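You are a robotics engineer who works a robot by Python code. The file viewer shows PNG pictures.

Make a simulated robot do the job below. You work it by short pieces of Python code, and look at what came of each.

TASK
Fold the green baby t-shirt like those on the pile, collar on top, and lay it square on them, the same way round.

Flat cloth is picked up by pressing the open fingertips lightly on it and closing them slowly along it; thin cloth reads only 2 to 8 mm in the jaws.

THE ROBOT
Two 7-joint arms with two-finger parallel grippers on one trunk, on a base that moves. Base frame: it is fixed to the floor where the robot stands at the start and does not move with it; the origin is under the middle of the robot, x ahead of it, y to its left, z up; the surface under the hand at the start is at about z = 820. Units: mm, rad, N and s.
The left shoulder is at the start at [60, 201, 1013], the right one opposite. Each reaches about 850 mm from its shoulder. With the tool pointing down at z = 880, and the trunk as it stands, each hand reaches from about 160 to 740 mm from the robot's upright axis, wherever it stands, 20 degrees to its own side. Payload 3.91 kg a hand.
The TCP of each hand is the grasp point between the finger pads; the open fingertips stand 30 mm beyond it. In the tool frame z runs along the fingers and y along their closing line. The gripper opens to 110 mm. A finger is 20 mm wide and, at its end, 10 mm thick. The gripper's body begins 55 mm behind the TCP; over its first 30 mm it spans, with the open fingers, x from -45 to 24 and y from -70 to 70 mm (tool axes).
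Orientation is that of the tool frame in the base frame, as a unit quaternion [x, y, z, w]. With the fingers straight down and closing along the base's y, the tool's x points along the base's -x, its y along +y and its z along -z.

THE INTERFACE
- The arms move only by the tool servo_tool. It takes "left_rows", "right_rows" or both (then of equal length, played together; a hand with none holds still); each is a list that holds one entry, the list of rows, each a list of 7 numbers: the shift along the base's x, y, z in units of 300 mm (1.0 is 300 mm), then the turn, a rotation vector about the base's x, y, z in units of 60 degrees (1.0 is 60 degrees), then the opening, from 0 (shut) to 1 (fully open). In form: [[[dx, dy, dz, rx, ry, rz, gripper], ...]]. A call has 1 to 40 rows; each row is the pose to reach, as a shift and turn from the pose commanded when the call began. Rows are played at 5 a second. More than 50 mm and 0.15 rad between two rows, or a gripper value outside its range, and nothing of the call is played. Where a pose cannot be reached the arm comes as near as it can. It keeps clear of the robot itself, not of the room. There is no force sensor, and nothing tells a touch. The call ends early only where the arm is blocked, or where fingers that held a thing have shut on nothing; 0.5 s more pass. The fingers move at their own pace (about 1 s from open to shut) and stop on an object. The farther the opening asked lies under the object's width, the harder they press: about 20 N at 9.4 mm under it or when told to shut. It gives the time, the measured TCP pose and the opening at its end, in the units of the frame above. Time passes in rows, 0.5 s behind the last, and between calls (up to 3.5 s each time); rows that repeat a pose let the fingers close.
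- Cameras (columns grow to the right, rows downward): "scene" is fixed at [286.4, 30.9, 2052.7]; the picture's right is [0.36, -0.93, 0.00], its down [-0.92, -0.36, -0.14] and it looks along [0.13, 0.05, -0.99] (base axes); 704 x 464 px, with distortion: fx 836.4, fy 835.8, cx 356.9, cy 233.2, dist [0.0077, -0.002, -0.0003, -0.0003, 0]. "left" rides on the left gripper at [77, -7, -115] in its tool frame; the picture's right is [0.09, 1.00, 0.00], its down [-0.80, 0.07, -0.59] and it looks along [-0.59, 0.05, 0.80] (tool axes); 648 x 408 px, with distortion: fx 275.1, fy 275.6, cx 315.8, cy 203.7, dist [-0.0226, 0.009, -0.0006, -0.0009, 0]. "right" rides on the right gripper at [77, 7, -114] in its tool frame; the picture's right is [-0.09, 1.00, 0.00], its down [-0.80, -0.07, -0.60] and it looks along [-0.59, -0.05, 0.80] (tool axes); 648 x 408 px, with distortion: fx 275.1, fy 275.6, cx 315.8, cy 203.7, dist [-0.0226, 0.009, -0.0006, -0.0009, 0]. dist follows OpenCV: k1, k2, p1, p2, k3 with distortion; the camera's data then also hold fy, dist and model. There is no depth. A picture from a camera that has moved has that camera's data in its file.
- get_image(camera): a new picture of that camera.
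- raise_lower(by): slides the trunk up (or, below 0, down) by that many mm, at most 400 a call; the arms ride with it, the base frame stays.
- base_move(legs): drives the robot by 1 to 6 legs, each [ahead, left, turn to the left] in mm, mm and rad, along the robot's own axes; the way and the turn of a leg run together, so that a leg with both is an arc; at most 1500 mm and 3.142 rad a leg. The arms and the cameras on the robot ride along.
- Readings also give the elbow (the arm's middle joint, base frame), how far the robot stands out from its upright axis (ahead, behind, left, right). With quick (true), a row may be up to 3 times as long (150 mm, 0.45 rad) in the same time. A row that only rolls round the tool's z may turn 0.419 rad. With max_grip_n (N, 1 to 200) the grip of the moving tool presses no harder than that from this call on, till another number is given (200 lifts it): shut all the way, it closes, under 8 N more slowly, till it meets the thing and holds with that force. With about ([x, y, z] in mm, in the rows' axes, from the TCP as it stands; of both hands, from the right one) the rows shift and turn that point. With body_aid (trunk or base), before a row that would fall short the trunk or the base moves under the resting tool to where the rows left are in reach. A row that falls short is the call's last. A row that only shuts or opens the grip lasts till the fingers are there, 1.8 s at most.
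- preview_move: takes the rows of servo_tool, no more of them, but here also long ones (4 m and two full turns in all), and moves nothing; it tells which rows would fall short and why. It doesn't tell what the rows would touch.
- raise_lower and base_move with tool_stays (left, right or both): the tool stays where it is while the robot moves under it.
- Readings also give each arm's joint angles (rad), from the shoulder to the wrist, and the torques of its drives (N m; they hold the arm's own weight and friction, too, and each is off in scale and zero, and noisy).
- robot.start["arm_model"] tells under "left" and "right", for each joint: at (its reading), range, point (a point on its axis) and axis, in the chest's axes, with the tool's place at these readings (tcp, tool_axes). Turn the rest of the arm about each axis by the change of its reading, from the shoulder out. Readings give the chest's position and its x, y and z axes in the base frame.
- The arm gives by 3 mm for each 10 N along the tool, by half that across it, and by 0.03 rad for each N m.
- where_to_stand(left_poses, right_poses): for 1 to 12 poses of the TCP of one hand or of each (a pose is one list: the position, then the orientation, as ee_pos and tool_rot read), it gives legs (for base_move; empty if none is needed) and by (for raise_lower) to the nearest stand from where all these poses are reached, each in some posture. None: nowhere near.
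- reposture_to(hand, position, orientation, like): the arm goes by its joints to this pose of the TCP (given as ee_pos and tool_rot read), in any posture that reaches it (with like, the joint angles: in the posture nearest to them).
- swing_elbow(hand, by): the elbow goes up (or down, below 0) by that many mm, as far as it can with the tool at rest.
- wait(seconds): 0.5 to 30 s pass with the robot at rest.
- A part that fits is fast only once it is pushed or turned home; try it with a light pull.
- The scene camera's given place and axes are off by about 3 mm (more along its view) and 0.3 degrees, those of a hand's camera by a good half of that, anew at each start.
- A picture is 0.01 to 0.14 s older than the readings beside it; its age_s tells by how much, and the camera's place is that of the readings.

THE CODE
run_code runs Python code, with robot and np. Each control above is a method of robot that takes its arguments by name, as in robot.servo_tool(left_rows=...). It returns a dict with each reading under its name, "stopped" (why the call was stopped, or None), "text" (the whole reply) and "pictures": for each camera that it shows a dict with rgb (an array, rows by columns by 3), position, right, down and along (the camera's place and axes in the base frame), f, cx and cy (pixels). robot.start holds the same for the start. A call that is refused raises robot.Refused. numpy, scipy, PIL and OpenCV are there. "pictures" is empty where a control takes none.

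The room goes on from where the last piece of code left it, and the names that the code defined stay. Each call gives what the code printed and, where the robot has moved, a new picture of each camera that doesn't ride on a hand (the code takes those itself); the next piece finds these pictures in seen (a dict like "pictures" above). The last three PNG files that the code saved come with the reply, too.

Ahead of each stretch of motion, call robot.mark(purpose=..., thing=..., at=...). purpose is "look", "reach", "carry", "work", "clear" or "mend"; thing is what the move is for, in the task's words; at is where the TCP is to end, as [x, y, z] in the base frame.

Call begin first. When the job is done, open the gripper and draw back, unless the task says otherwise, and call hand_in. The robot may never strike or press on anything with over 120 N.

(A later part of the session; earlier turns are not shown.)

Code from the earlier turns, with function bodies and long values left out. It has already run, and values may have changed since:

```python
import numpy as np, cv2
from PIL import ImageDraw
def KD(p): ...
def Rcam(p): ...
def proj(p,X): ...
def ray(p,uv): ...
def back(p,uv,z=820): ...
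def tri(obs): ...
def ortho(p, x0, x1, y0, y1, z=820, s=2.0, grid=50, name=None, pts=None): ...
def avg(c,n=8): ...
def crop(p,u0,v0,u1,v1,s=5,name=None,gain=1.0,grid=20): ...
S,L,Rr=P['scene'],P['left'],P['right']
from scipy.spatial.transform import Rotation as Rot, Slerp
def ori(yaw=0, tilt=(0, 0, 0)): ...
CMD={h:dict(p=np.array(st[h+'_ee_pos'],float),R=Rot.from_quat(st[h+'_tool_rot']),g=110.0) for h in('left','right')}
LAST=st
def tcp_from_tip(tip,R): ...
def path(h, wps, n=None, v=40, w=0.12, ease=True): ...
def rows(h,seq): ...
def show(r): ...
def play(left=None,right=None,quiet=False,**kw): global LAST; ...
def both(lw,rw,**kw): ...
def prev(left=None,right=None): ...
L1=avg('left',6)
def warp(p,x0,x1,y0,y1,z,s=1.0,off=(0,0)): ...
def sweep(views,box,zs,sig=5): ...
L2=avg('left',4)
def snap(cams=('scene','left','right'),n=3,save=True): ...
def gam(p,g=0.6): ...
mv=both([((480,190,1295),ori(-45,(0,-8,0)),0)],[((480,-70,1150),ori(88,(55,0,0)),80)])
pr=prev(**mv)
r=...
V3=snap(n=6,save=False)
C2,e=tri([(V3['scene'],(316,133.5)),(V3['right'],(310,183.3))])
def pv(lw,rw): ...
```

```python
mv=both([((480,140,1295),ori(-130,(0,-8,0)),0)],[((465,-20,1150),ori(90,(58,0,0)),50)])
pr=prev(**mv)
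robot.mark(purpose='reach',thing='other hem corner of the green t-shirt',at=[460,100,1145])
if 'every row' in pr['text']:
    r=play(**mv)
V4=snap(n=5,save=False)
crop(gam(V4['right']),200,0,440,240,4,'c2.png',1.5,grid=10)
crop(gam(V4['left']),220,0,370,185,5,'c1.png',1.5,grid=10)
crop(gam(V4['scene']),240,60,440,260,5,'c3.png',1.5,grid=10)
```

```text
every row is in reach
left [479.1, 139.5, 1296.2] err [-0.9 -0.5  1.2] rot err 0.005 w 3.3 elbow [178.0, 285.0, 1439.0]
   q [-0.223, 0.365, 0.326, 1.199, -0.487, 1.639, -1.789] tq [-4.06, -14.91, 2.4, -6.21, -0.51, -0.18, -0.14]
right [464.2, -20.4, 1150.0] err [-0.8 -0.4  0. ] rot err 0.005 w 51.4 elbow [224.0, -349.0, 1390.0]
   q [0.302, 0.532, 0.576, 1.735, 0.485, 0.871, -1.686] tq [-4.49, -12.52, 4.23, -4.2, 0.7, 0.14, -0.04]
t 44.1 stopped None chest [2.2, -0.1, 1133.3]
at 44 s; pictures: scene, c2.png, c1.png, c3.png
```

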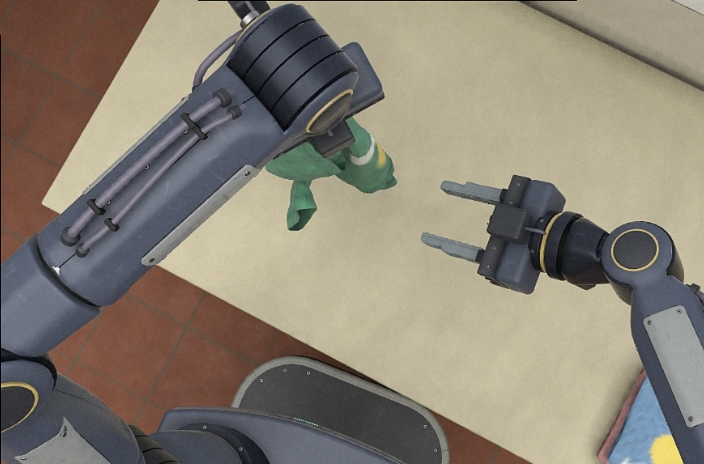

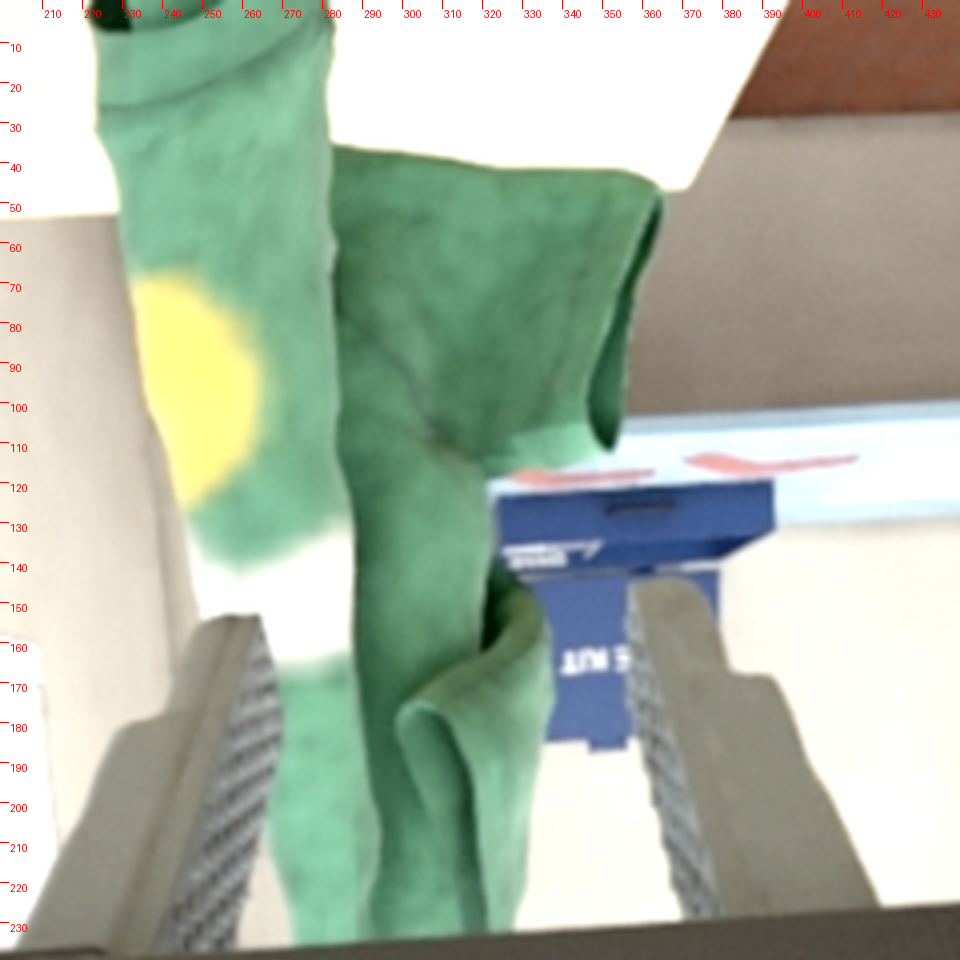

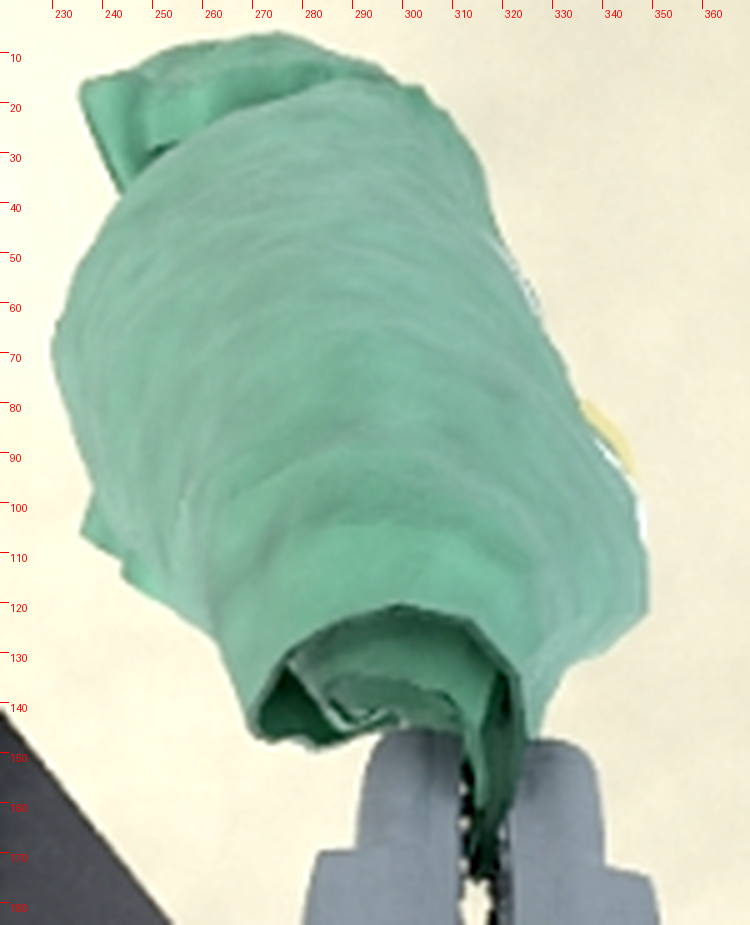

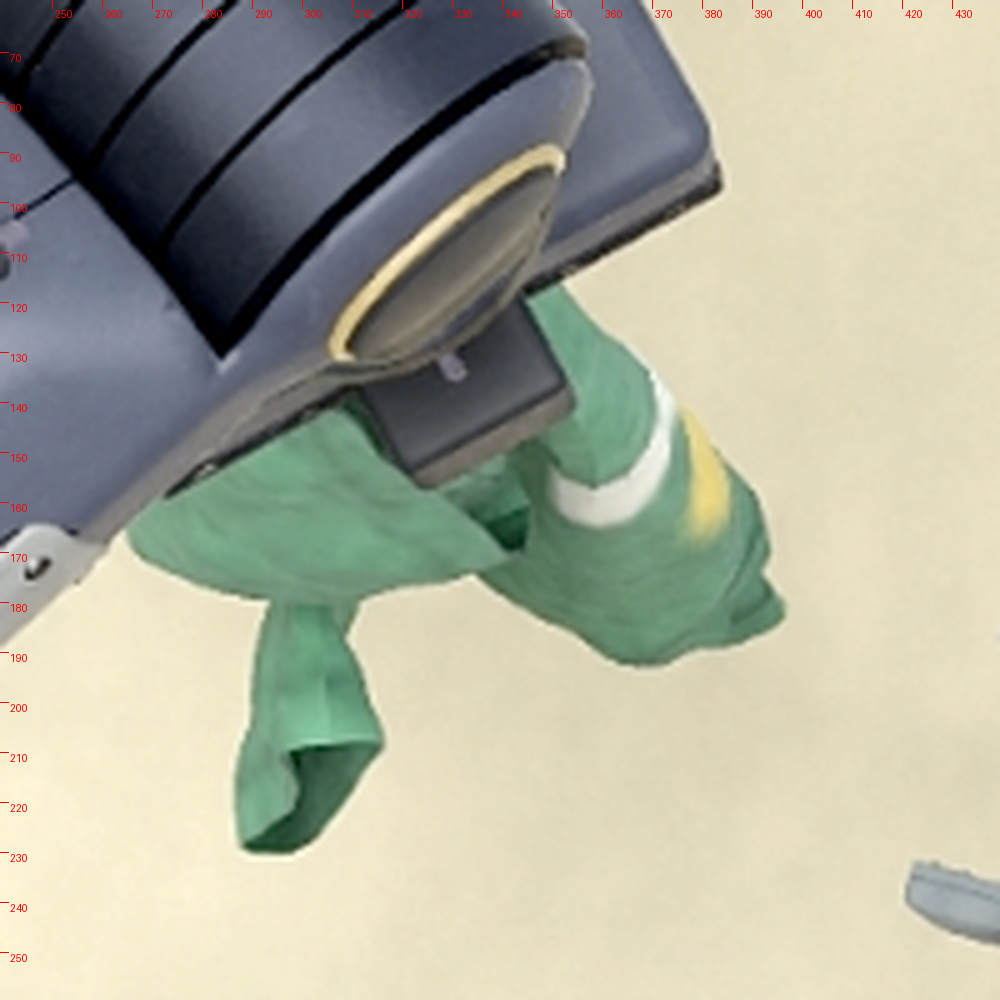

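```python
V4=snap(n=4,save=False)
crop(gam(V4['right']),270,120,370,240,8,'c2.png',1.6,grid=10)
crop(gam(V4['scene']),300,135,380,200,11,'c3.png',1.6,grid=10)
C2,e=tri([(V4['scene'],(342.5,170)),(V4['right'],(302,176))]); print(C2,e,proj(V4['left'],C2))
def aty(p,uv,y):
    d=ray(p,[uv])[0]; return p['position']+d*(y-p['position'][1])/d[1]
for uv,y in [((299,178),C2[1]),((306,175),C2[1]),((318,205),C2[1]+8),((308,205),C2[1]+8),((290,178),C2[1]),((320,165),C2[1]+35),((335,160),C2[1]+70)]:
    print(uv,aty(V4['right'],uv,y).round(1))
print(back(V4['scene'],[(342.5,170),(335,173.5),(320,178),(300,179),(280,176),(327,157),(347,165),(350,160)],1135).round(1))
```

```text
[ 477.33879216  119.30991354 1136.25872272] [array([ 2.6, -5.4]), array([ 6.4, -1.7])] [[307.90754091 130.0066    ]]
(299, 178) [ 487.1  119.3 1139.3]
(306, 175) [ 479.8  119.3 1136.8]
(318, 205) [ 470.3  127.3 1168.4]
(308, 205) [ 480.7  127.3 1167.7]
(290, 178) [ 496.2  119.3 1138.6]
(320, 165) [ 466.   154.3 1125.6]
(335, 160) [ 447.8  189.3 1118.6]
[[ 470.8  119.9 1135. ]
 [ 464.   126.3 1135. ]
 [ 453.2  140.  1135. ]
 [ 444.   160.5 1135. ]
 [ 439.1  182.6 1135. ]
 [ 478.4  141.6 1135. ]
 [ 478.   117.3 1135. ]
 [ 484.5  116.2 1135. ]]
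at 44 s; pictures: c2.png, c3.png
```

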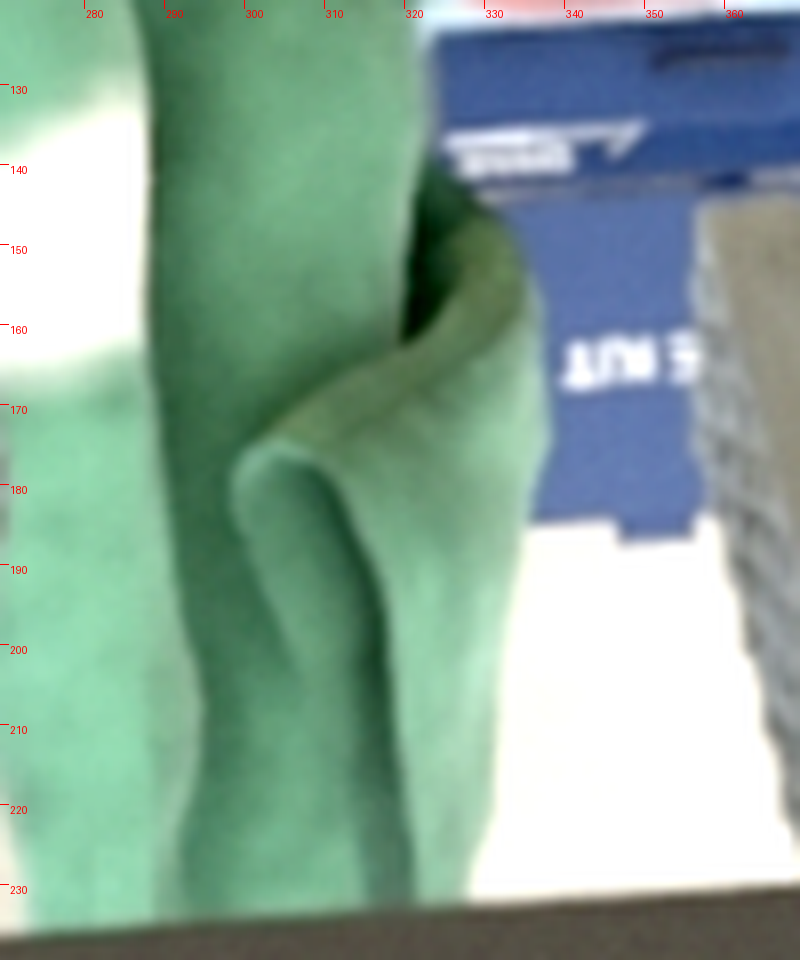

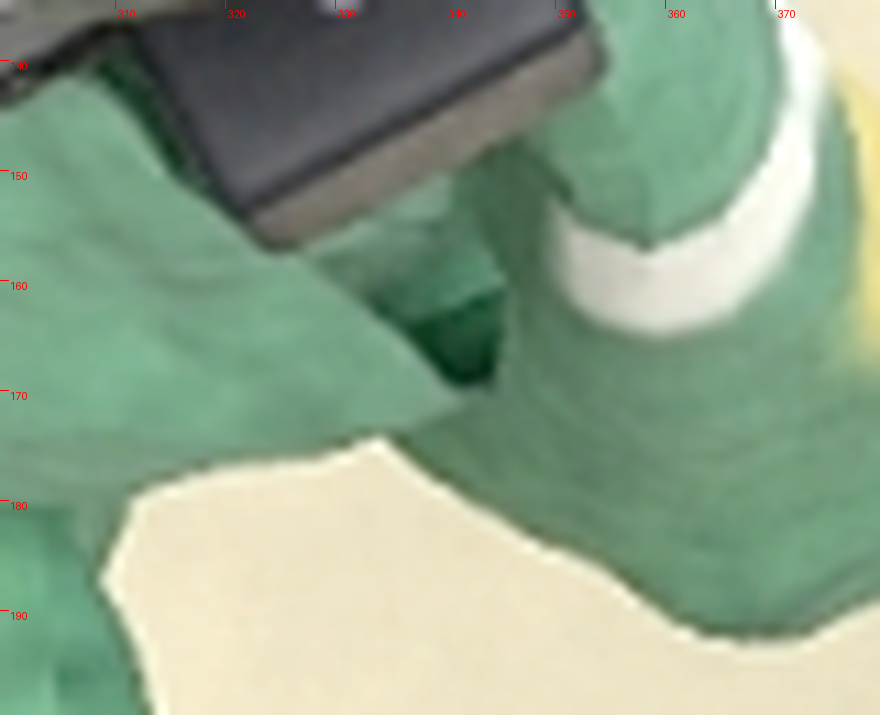

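```python
Rg=ori(90,(58,0,0))
T=np.array([467,146,1142.]); G=tcp_from_tip(T,Rg)
r=play(right=path('right',[(G-[0,50,0],Rg,44)],v=30))
V5=snap(('right','scene'),n=4,save=False)
im=crop(gam(V5['right']),220,60,420,240,5,None,1.5,grid=10)
d=ImageDraw.Draw(im)
for X in [(489,120,1132),(489,120,1152),(499,120,1132),(499,120,1152),(489,146,1142),(499,146,1142),(445,146,1142)]:
    u,v=proj(V5['right'],X)[0]; c=(u-220+.5)*5; rr=(v-60+.5)*5; d.ellipse([c-4,rr-4,c+4,rr+4],outline='red')
im.save('c1.png')
crop(gam(V5['scene']),290,120,410,230,8,'c3.png',1.4,grid=10)
```

```text
left [479.3, 140.0, 1296.3] err [-0.7  0.   1.3] rot err 0.001 w 3.3 elbow [178.0, 284.0, 1439.0]
   q [-0.225, 0.367, 0.325, 1.197, -0.489, 1.642, -1.785] tq [-3.49, -16.33, 2.57, -5.87, -0.3, -0.25, -0.18]
right [466.1, 70.6, 1158.3] err [-0.9  0.   0.4] rot err 0.007 w 44.4 elbow [260.0, -309.0, 1384.0]
   q [0.075, 0.635, 0.569, 1.669, 0.454, 0.719, -1.525] tq [-5.68, -12.8, 4.54, -4.1, 0.63, -0.15, -0.01]
t 45.3 stopped None chest [2.3, 0.2, 1133.3]
at 45 s; pictures: scene, c1.png, c3.png
```

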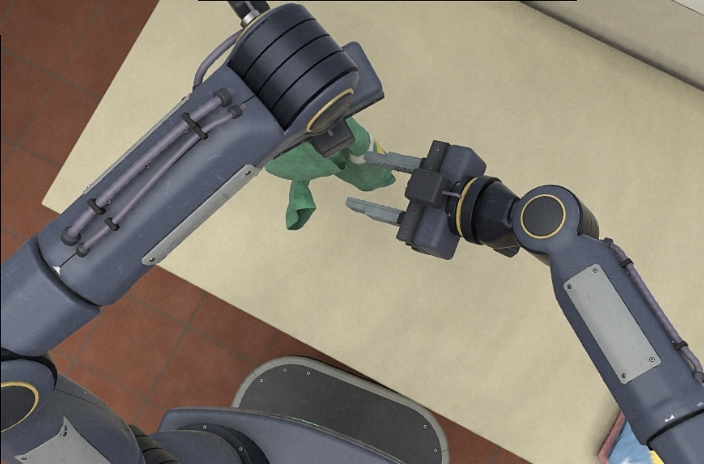

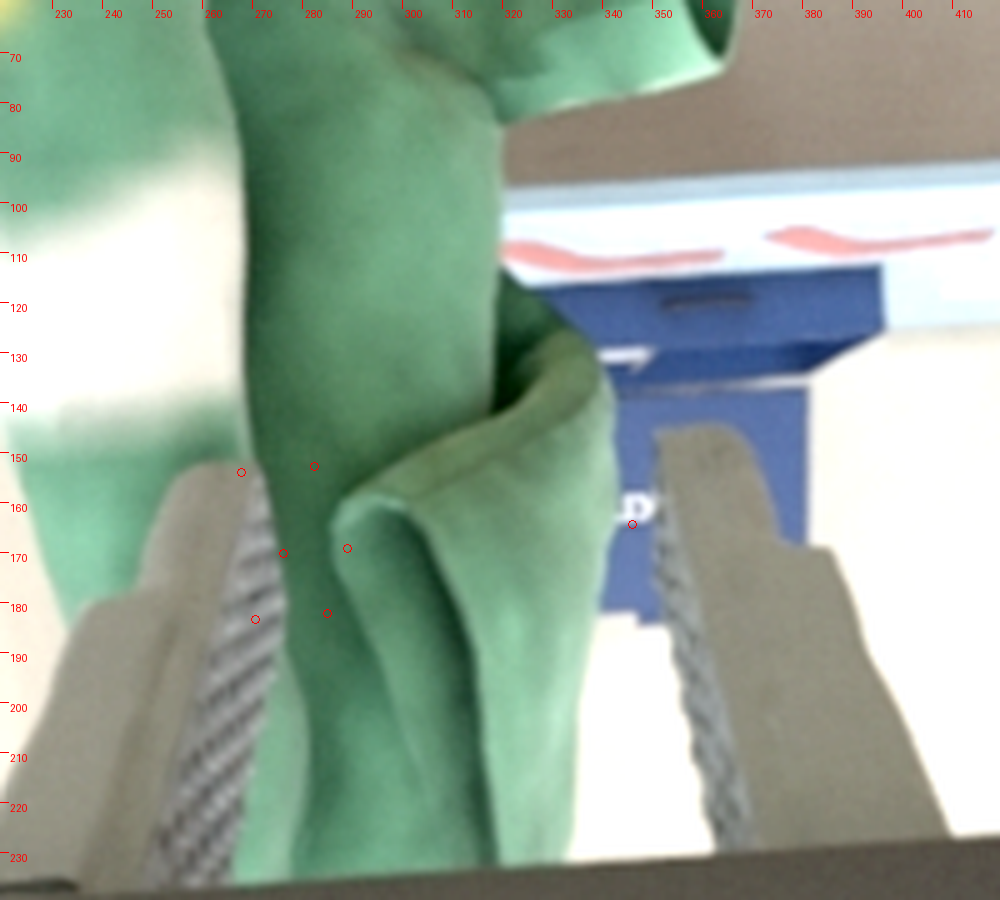

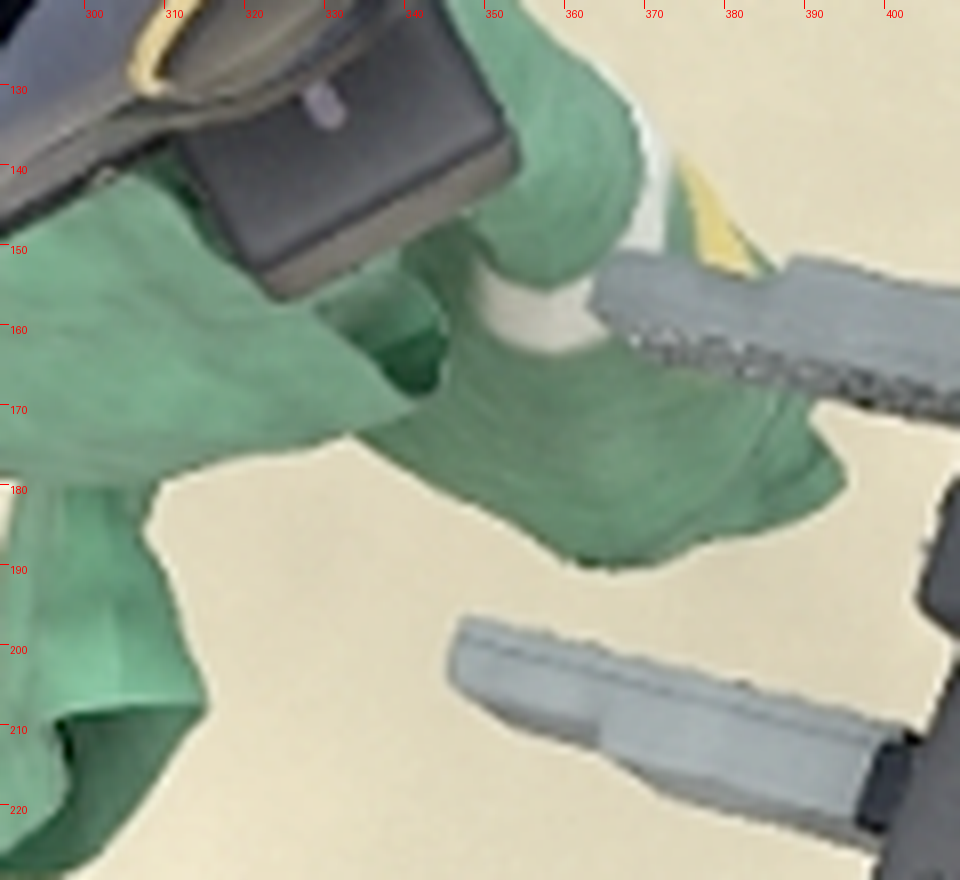

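```python
T=np.array([468.5,148,1143.]); G=tcp_from_tip(T,Rg)
robot.mark(purpose='reach',thing='other hem corner of the green t-shirt',at=G.tolist())
s=path('right',[(G,Rg,44)],n=4)
s+=[(G,Rg,g) for g in (32,20,10,0,0)]
r=play(right=s)
V6=snap(n=3,save=False)
crop(gam(V6['right']),220,40,420,240,5,'c1.png',1.5,grid=10)
crop(gam(V6['scene']),270,110,410,230,7,'c3.png',1.4,grid=10)
crop(gam(V6['left']),220,0,370,185,5,'c2.png',1.5,grid=10)
```

```text
left [479.3, 140.1, 1296.3] err [-0.7  0.1  1.3] rot err 0.001 w 3.3 elbow [178.0, 284.0, 1439.0]
   q [-0.225, 0.367, 0.325, 1.197, -0.489, 1.642, -1.785] tq [-3.62, -15.75, 2.58, -6.02, -0.37, -0.24, -0.18]
right [467.4, 122.8, 1159.5] err [-1.1  0.2  0.6] rot err 0.003 w 3.7 elbow [279.0, -276.0, 1380.0]
   q [-0.066, 0.707, 0.541, 1.602, 0.421, 0.646, -1.435] tq [-5.32, -14.17, 4.47, -4.69, 0.55, -0.14, -0.05]
t 53.8 stopped None chest [2.3, 0.3, 1133.3]
at 55 s; pictures: scene, c1.png, c3.png, c2.png
```

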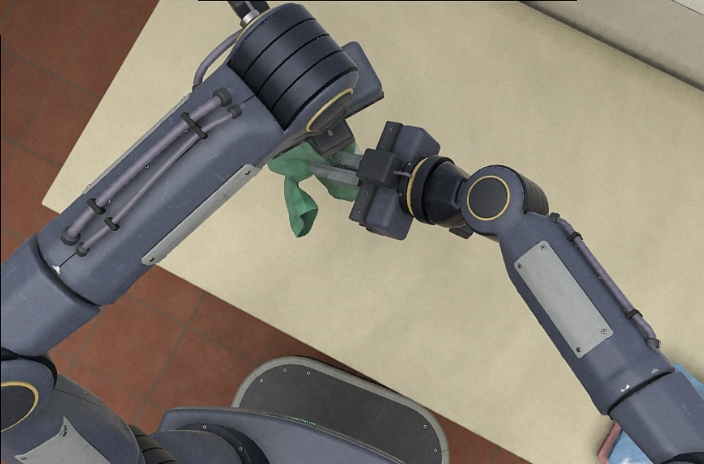

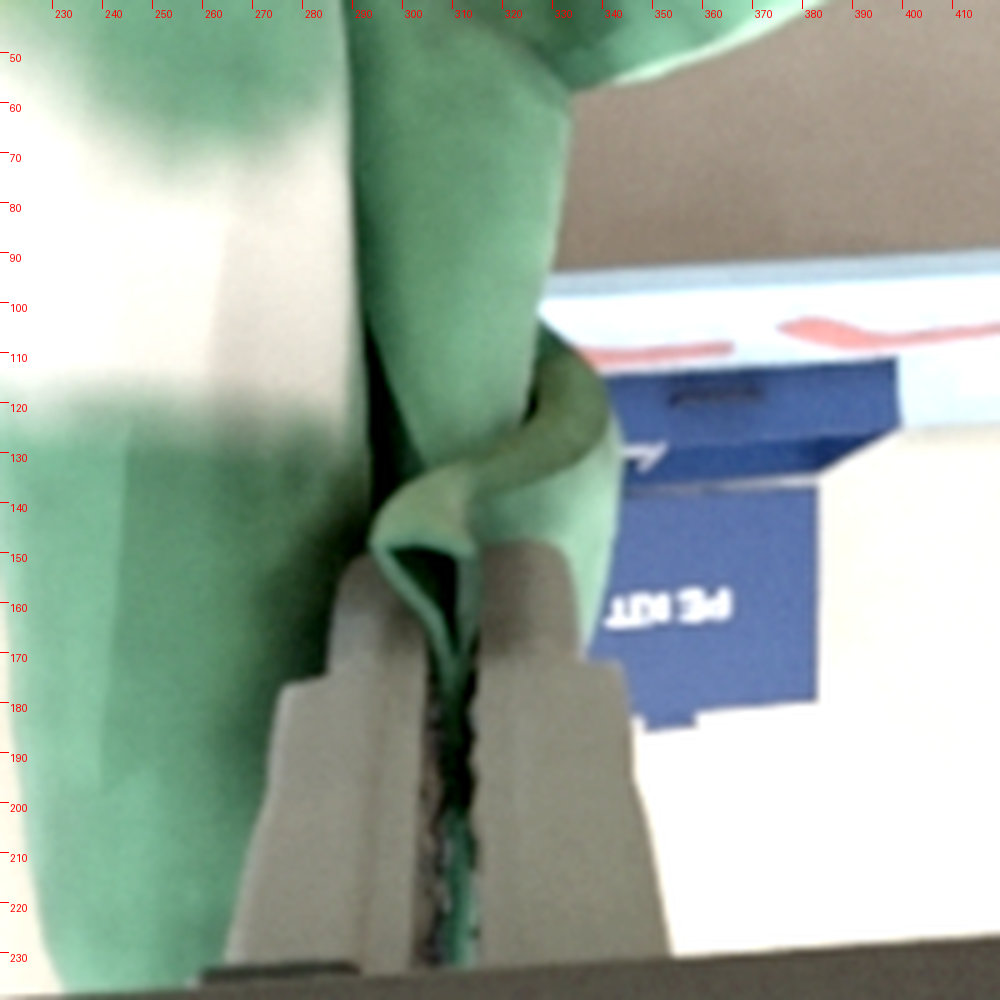

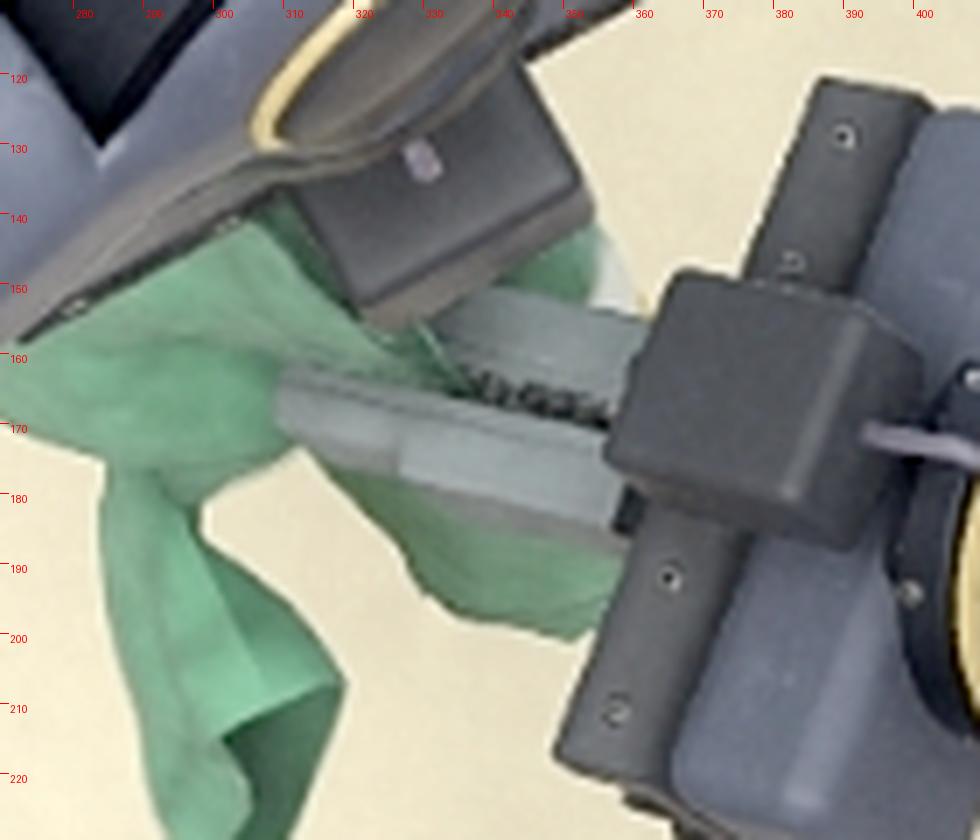

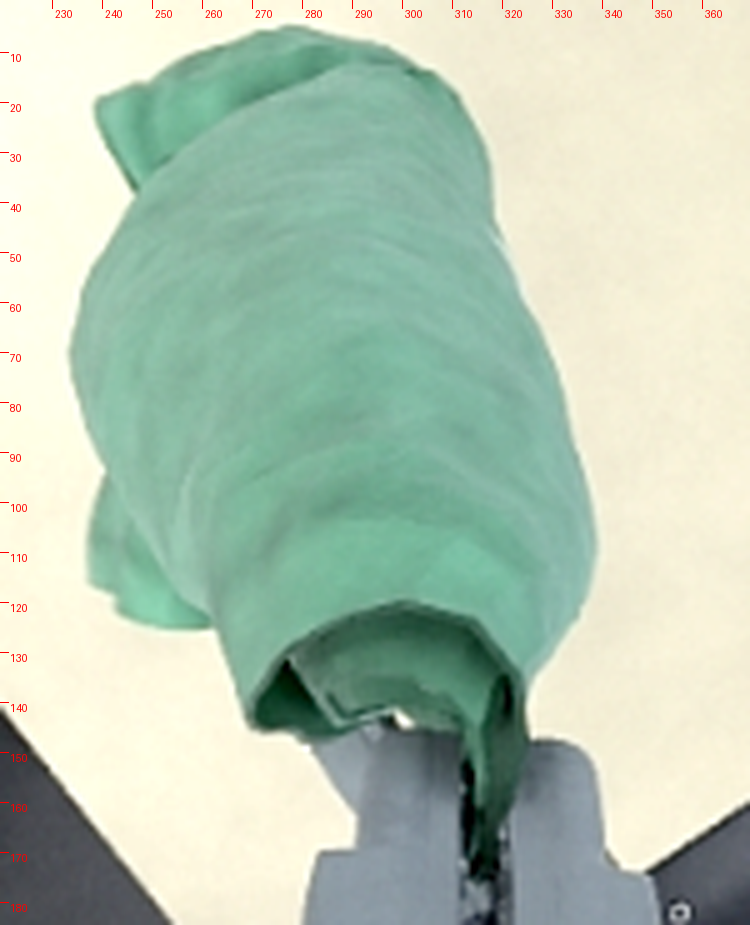

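```python
def W(tip,R,g=0): return (tcp_from_tip(tip,R),R,g)
lw=[W((525,130,1255),ori(-60,(0,-10,0))),W((575,100,1225),ori(15,(-12,-12,0)))]
rw=[W((435,100,1170),ori(60,(45,-5,0))),W((410,55,1225),ori(15,(20,-15,0)))]
mv=both(lw,rw)
for a,b in zip(mv['left'],mv['right']):
    ta=a[0]+a[1].apply([0,0,30]); tb=b[0]+b[1].apply([0,0,30]); print(ta.round(),tb.round(),round(np.linalg.norm(ta-tb)))
pr=prev(**mv)
```

```text
[ 486.  140. 1265.] [ 466.  145. 1144.] 122
[ 488.  139. 1265.] [ 464.  141. 1146.] 121
[ 490.  139. 1265.] [ 461.  137. 1148.] 120
[ 493.  139. 1264.] [ 458.  133. 1150.] 120
[ 496.  138. 1264.] [ 455.  128. 1152.] 119
[ 499.  137. 1263.] [ 452.  124. 1155.] 119
[ 502.  136. 1262.] [ 448.  119. 1157.] 119
[ 506.  136. 1261.] [ 445.  114. 1160.] 120
[ 509.  135. 1260.] [ 442.  109. 1163.] 121
[ 513.  134. 1259.] [ 438.  105. 1166.] 123
[ 517.  132. 1258.] [ 435.  100. 1170.] 124
[ 521.  131. 1256.] [ 433.   96. 1173.] 126
[ 525.  130. 1255.] [ 431.   92. 1177.] 128
[ 529.  128. 1253.] [ 429.   89. 1181.] 130
[ 533.  126. 1252.] [ 426.   85. 1184.] 132
[ 537.  124. 1249.] [ 424.   81. 1188.] 135
[ 541.  121. 1247.] [ 422.   77. 1192.] 138
[ 545.  119. 1245.] [ 420.   74. 1196.] 141
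[ 549.  117. 1243.] [ 419.   71. 1200.] 144
[ 553.  114. 1240.] [ 417.   68. 1204.] 148
[ 556.  112. 1238.] [ 416.   65. 1207.] 151
[ 560.  109. 1235.] [ 414.   63. 1211.] 155
[ 564.  107. 1233.] [ 413.   61. 1214.] 159
[ 567.  105. 1231.] [ 412.   59. 1217.] 162
[ 570.  103. 1229.] [ 411.   57. 1220.] 165
[ 573.  101. 1227.] [ 411.   56. 1223.] 168
[ 575.  100. 1225.] [ 410.   55. 1225.] 171
every row is in reach
at 55 s; pictures: scene
```

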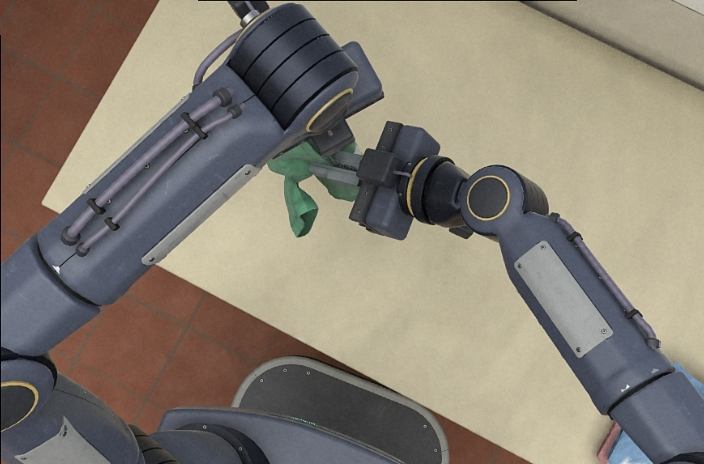

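```python
from scipy.spatial import cKDTree
def boxpts(x,y,z,st=10):
    g=[np.linspace(a,b,max(2,int((b-a)/st)+1)) for a,b in(x,y,z)]
    return np.array(np.meshgrid(*g)).reshape(3,-1).T
def cyl(r,z0,z1):
    return np.array([[r*np.cos(a),r*np.sin(a),z] for a in np.linspace(0,6.28,24) for z in np.arange(z0,z1+1,10)])
HM={h:np.vstack([boxpts((-45,24),(-70,70),(-115,-55)),boxpts((68,105),(-20+s,20+s),(-145,-105)),boxpts((30,70),(-8,8),(-145,-125)),boxpts((-10,10),(-20,20),(-55,30)),cyl(45,-165,-115),cyl(62,-250,-165)]) for h,s in(('left',-7),('right',7))}
def clear(mv):
    out=[]
    for a,b in zip(mv['left'],mv['right']):
        A=a[1].apply(HM['left'])+a[0]; B=b[1].apply(HM['right'])+b[0]
        out.append(int(cKDTree(A).query(B)[0].min()))
    return out
cl=clear(mv); print(cl)
if min(cl)>15:
    robot.mark(purpose='work',thing='green t-shirt (spread it between the hands)',at=mv['left'][-1][0].tolist())
    r=play(**mv)
    V7=snap(n=3)
    crop(V7['scene'],240,40,540,340,3,'c1.png',1.2)
```

```text
[45, 46, 47, 50, 54, 55, 56, 58, 57, 53, 49, 49, 52, 58, 58, 58, 59, 62, 66, 58, 49, 43, 40, 38, 37, 37, 36]
left [568.3, 106.5, 1254.2] err [-0.5  0.3  0.5] rot err 0.009 w 0.4 elbow [228.0, 241.0, 1424.0]
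   q [-0.358, 0.559, -0.052, 1.031, -0.166, 1.401, 0.56] tq [-4.59, -19.95, 1.85, -6.07, -0.08, -0.48, -0.19]
right [401.5, 44.8, 1252.3] err [-0.9 -0.1  0.1] rot err 0.004 w 3.7 elbow [129.0, -247.0, 1461.0]
   q [-0.789, 0.295, -0.04, 1.592, -0.182, 1.07, 0.518] tq [-2.59, -7.64, 2.0, -6.71, 0.12, -0.51, -0.05]
t 60.5 stopped stopped in row 27 (left hand): the held thing left the tool; the commanded pose is now the measured one chest [2.1, 0.2, 1133.3]
STOPPED: time: 60.5
left_ee_pos: [568.3, 106.5, 1254.2]
left_tool_rot: [-0.131, 0.981, -0.117, 0.086]
left_gripper_width: 0.4
left_joint angles: [-0.358, 0.559, -0.052, 1.031, -0.166, 1.401, 0.56]
left_joint torques: [-4.59, -19.95, 1.85, -6.07, -0.08, -0.48, -0.19]
left_elbow: [228.0, 241.0, 1424.0]
right_ee_pos: [401.5, 44.8, 1252.3]
right_tool_rot: [-0.127, 0.968, 0.153, 0.151]
right_gripper_width: 3.7
right_joint angles: [-0.789, 0.295, -0.04, 1.592, -0.182, 1.07, 0.518]
right_joint torques: [-2.59, -7.64, 2.0, -6.71, 0.12, -0.51, -0.05]
right_elbow: [129.0, -247.0, 1461.0]
left joints allow a turn about the tool's z of: [3.84, -2.618]
right joints allow a turn about the tool's z of: [2.618, -3.665]
trunk travel left (down, up): [-578.0, 12.0]
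robot x, y, heading: [-1.4, -0.8, -0.001]
stands out: [600.0, 290.0, 310.0, 320.0]
chest position: [2.1, 0.2, 1133.3]
chest axes: [[1.0, 0.0, -0.0019], [0.0, 1.0, -0.0002], [0.0019, 0.0002, 1.0]]
stopped in row 27 (left hand): the held thing left the tool; the commanded pose is now the measured one
at 61 s; pictures: scene, left.png, right.png, c1.png
```

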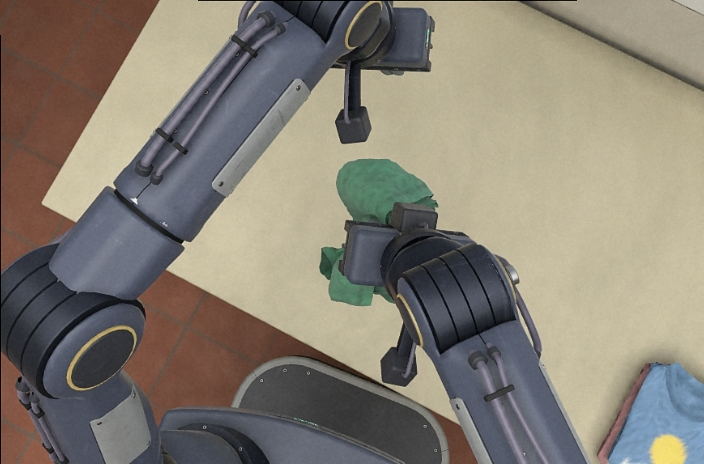

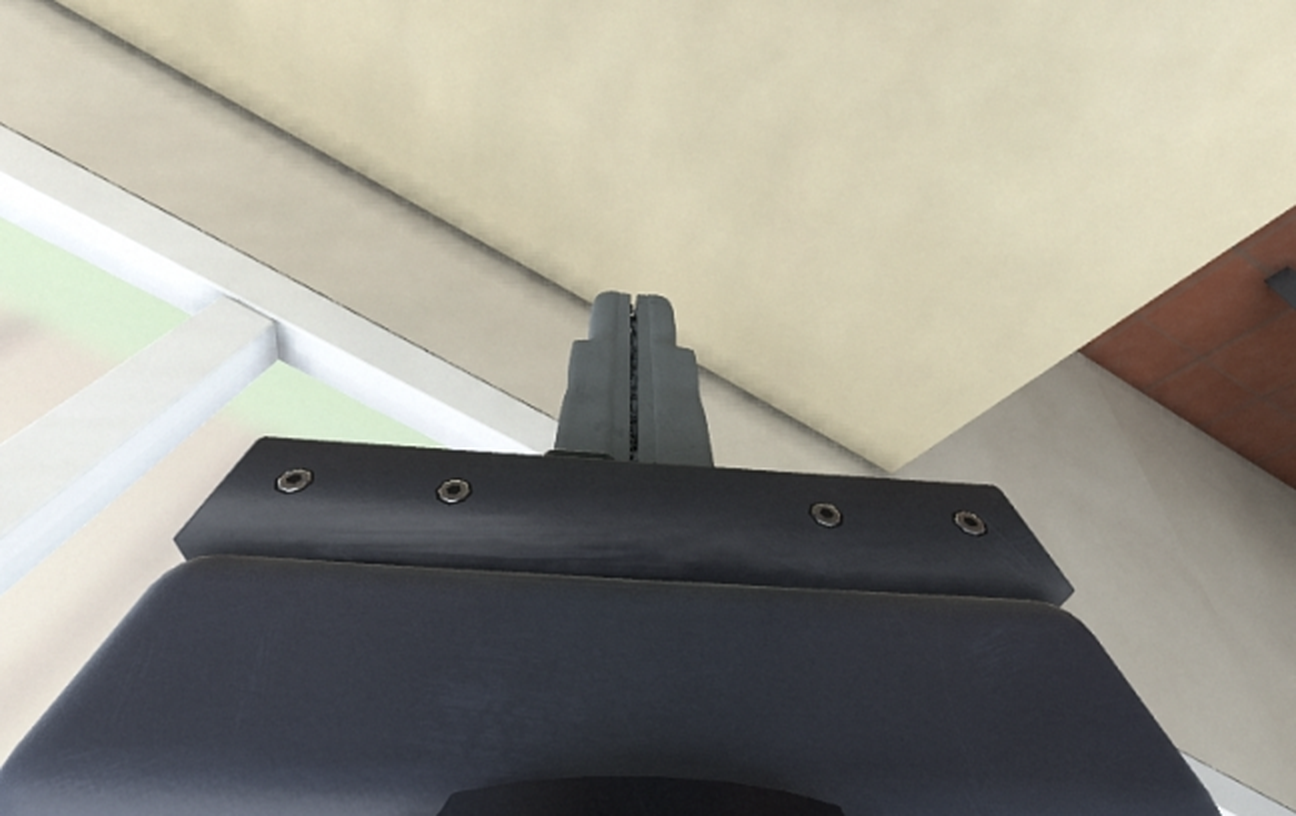

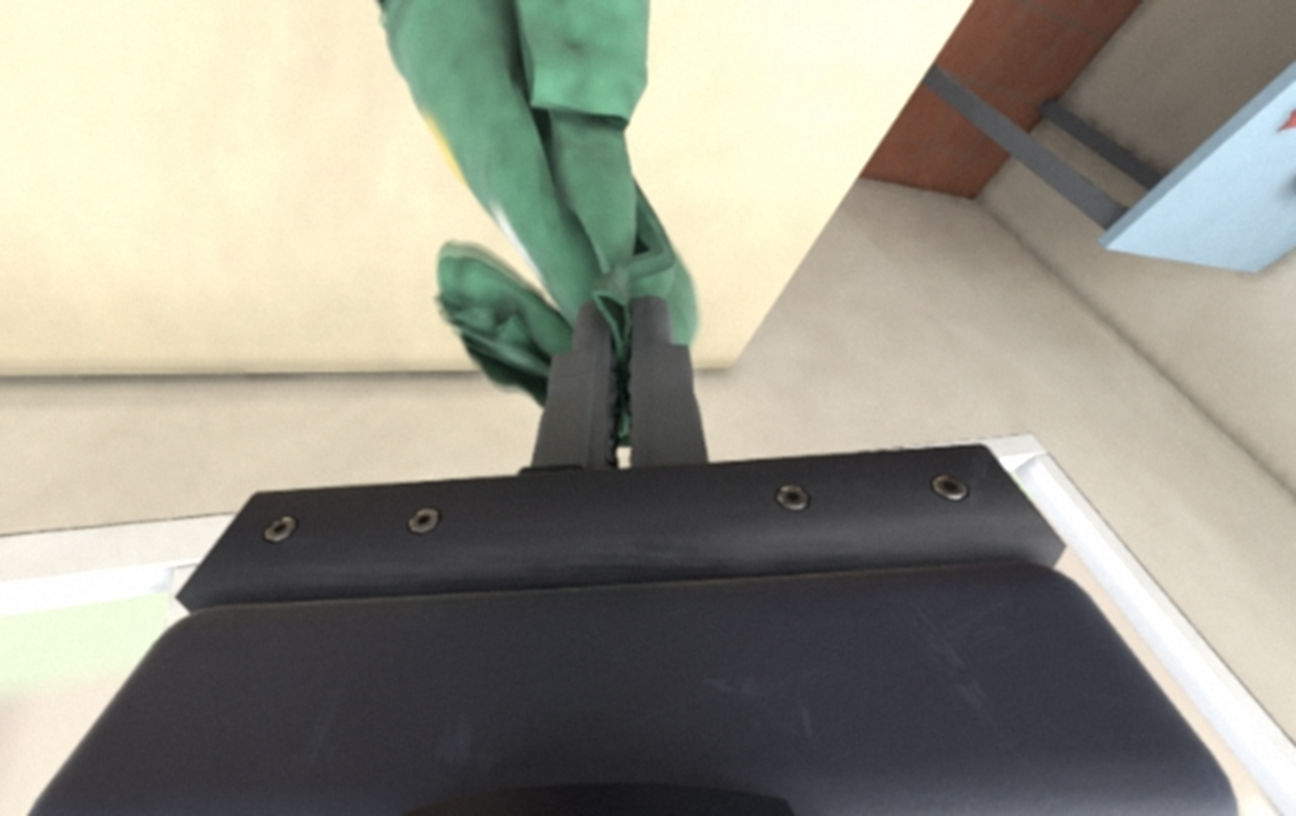

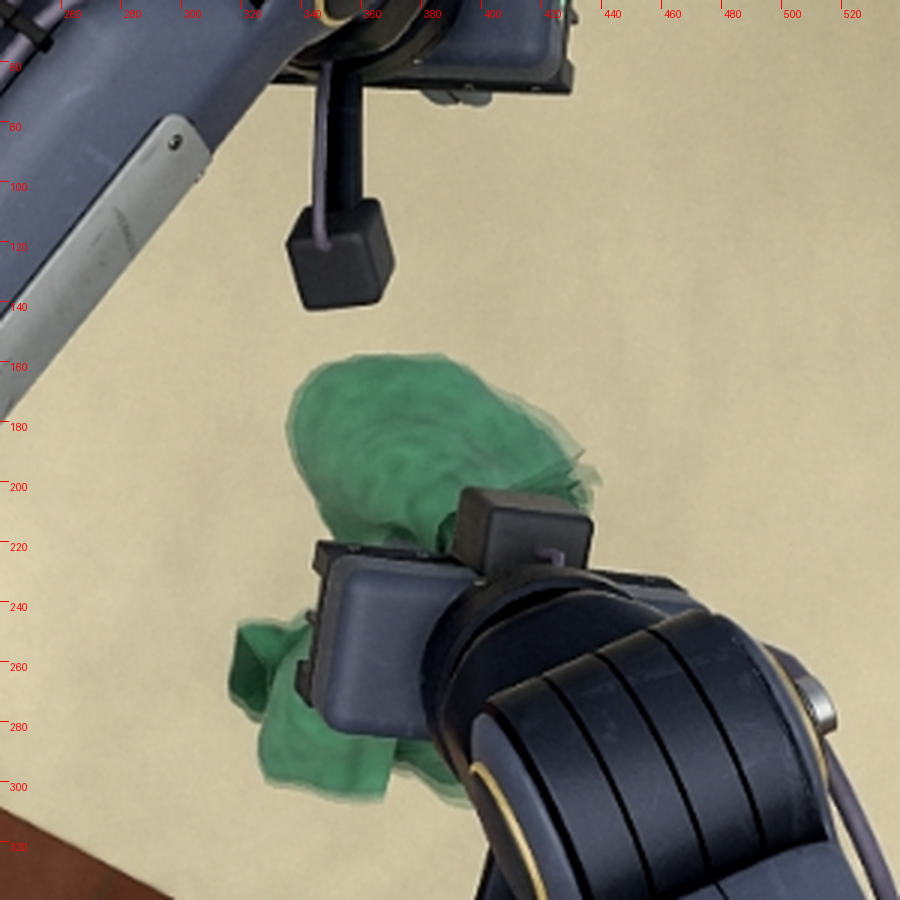

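```python
def sync(r,h):
    CMD[h]['p']=np.array(r[h+'_ee_pos'],float); CMD[h]['R']=Rot.from_quat(r[h+'_tool_rot'])
sync(LAST,'left'); sync(LAST,'right')
V7=snap(n=4,save=False)
crop(gam(V7['right']),180,0,380,240,5,'c1.png',1.5,grid=10)
crop(gam(V7['scene']),300,140,460,320,6,'c3.png',1.4,grid=10)
```

```text
at 63 s; pictures: c1.png, c3.png
```

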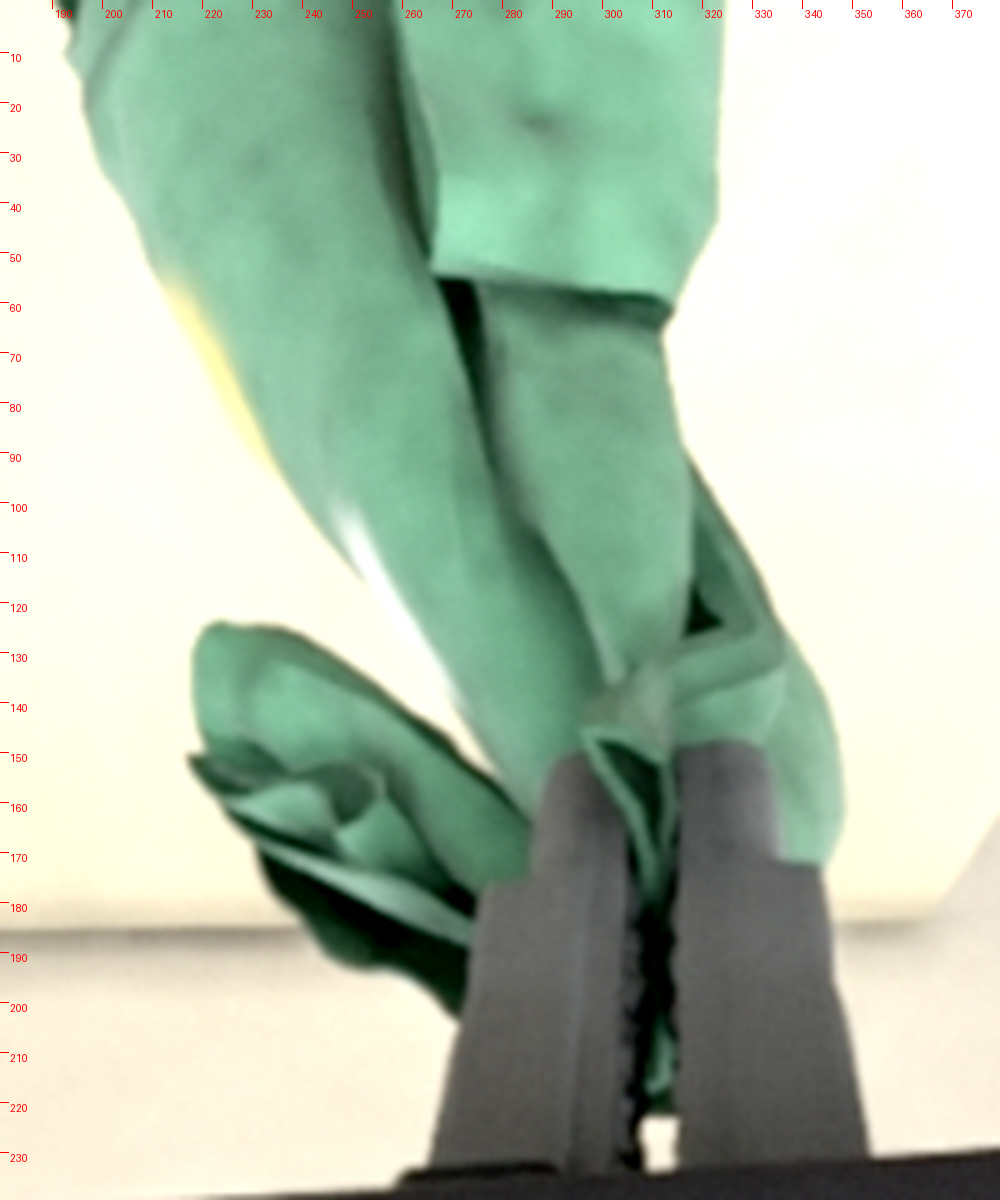

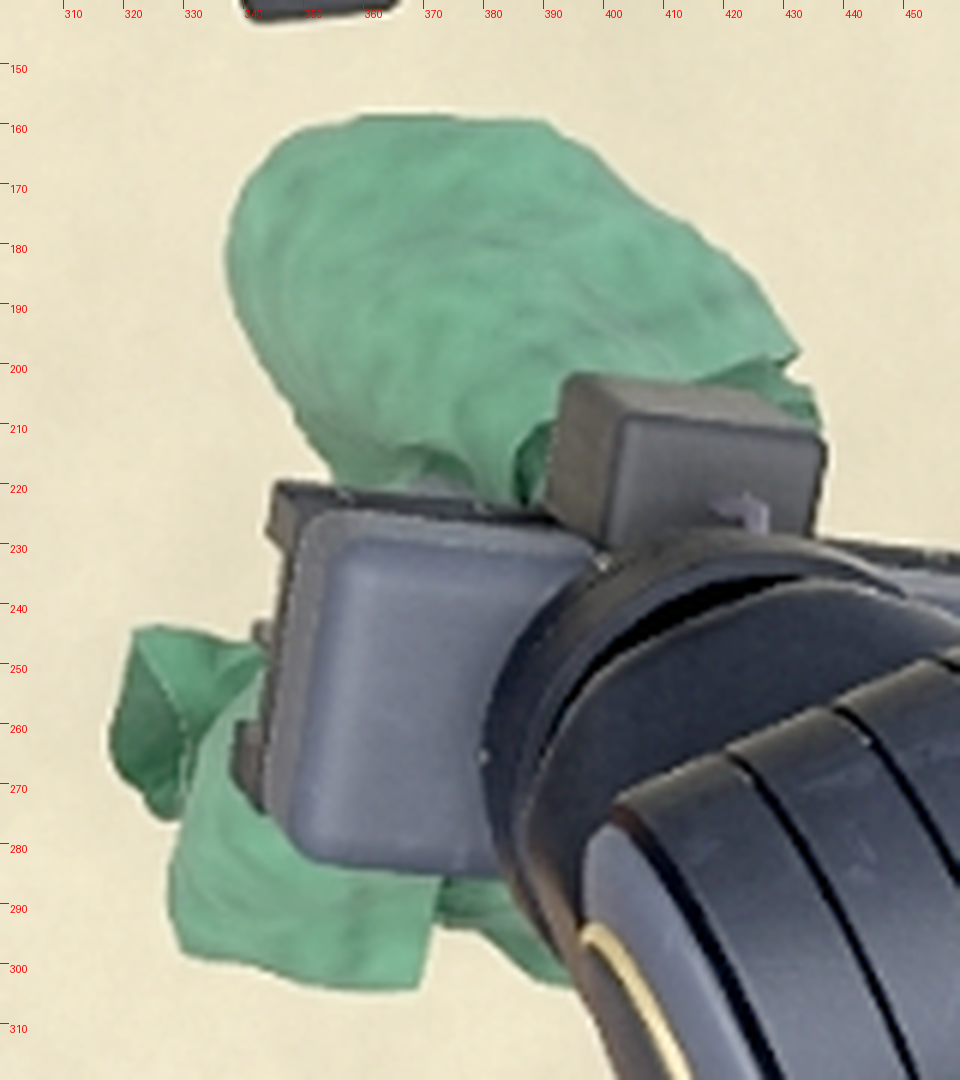

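```python
print('C1',tri([(V7['scene'],(432.5,198)),(V7['right'],(217.5,151))]))
print('grip',CMD['right']['p']+CMD['right']['R'].apply([0,0,30]))
pts=[tri([(L2,(304.5,160)),(L1,(238.7,149))]),tri([(L2,(295,51)),(L1,(233,72.5))]),tri([(L2,(273,100)),(S,(406,197))]),tri([(L2,(238,73)),(L1,(196,77))]),tri([(L2,(217,50)),(L1,(191,63))]),tri([(L2,(190,32)),(L1,(178.5,58.5))])]
for p in pts: print(p)
X=np.array([p[0] for p in pts]); print(np.linalg.norm(np.diff(X,axis=0),axis=1).cumsum())
# hanging, V4: sun centre, collar, sleeve
print('cuffA V3',tri([(V3['scene'],(331,180)),(V3['right'],(341,132))]),tri([(V3['scene'],(338,221)),(V3['right'],(346,57))]))
print('collar V3',tri([(V3['scene'],(320,115)),(V3['right'],(255,68))]))
```

```text
C1 (array([ 477.7634371 ,    9.15633996, 1135.62023203]), [array([4.8, 1.4]), array([ 6.4, -0.7])])
grip [ 409.10906698   54.84325756 1225.07436727]
(array([558.17649526,  48.86239214, 860.10436963]), [array([0. , 0.2]), array([ 0. , -0.1])])
(array([491.97913617,  46.12849505, 847.84623635]), [array([0.1, 0.5]), array([-0. , -0.4])])
(array([528.16600376,  46.95602334, 822.70825054]), [array([-0.2,  2. ]), array([-0.5,  0.8])])
(array([501.24785981,  11.43657271, 842.71970504]), [array([-0.5, -2.7]), array([0.1, 1.6])])
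(array([491.75038135,   5.15013565, 832.82551787]), [array([-0.5, -2.2]), array([0.2, 1.3])])
(array([486.65083046,  -6.46156336, 830.39219488]), [array([1.1, 4. ]), array([-0.5, -2.2])])
[ 67.37823369 111.44741248 160.30103218 175.38799105 188.30147369]
cuffA V3 (array([ 460.90092077,  133.27540898, 1077.45717899]), [array([-1.2,  4.2]), array([-4. ,  1.3])]) (array([438.73785891, 115.21394273, 994.2891307 ]), [array([ 0.7, -3. ]), array([ 3.3, -1.2])])
collar V3 (array([568.44484922, 193.25046297, 955.21905749]), [array([ 0.6, -1.1]), array([ 1.1, -0.3])])
at 63 s; pictures: none, as the robot has not moved
```

```python
lw=[((550,215,1200),ori(-30,(-30,-5,0)),30),((500,240,1090),ori(-90,(-60,0,0)),60)]
rw=[W((440,10,1230),ori(-15,(12,-15,0))),W((520,-20,1240),ori(-65,(0,-15,0)))]
mv=both(lw,rw); print(clear(mv)); pr=prev(**mv)
if 'every row' in pr['text'] and min(clear(mv))>15:
    robot.mark(purpose='mend',thing='sleeve of the green t-shirt (new grip after the slip)',at=[510,70,1050])
    r=play(**mv)
    V8=snap(n=3)
    crop(V8['scene'],290,60,540,310,4,'c1.png',1.2)
```

```text
[35, 34, 54, 85, 98, 110, 128, 144, 152, 158, 161, 165, 175, 190, 208, 223, 231, 242, 254, 261, 265]
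every row is in reach
left [499.8, 240.4, 1090.0] err [-0.2  0.4 -0. ] rot err 0.006 w 58.1 elbow [221.0, 416.0, 1339.0]
   q [0.682, 0.661, 0.452, 1.431, 0.405, 1.337, -1.997] tq [-4.38, -22.79, 3.63, -4.24, 1.04, 0.33, -0.08]
right [511.7, -18.9, 1268.9] err [-0.5  1.1 -0.1] rot err 0.005 w 3.7 elbow [184.0, -172.0, 1447.0]
   q [-0.826, 0.572, -0.353, 1.133, -0.248, 1.408, 1.649] tq [-4.1, -11.9, 0.63, -6.1, -0.22, -0.24, -0.06]
t 68.0 stopped None chest [2.3, 1.2, 1133.3]
at 69 s; pictures: scene, left.png, right.png, c1.png
```

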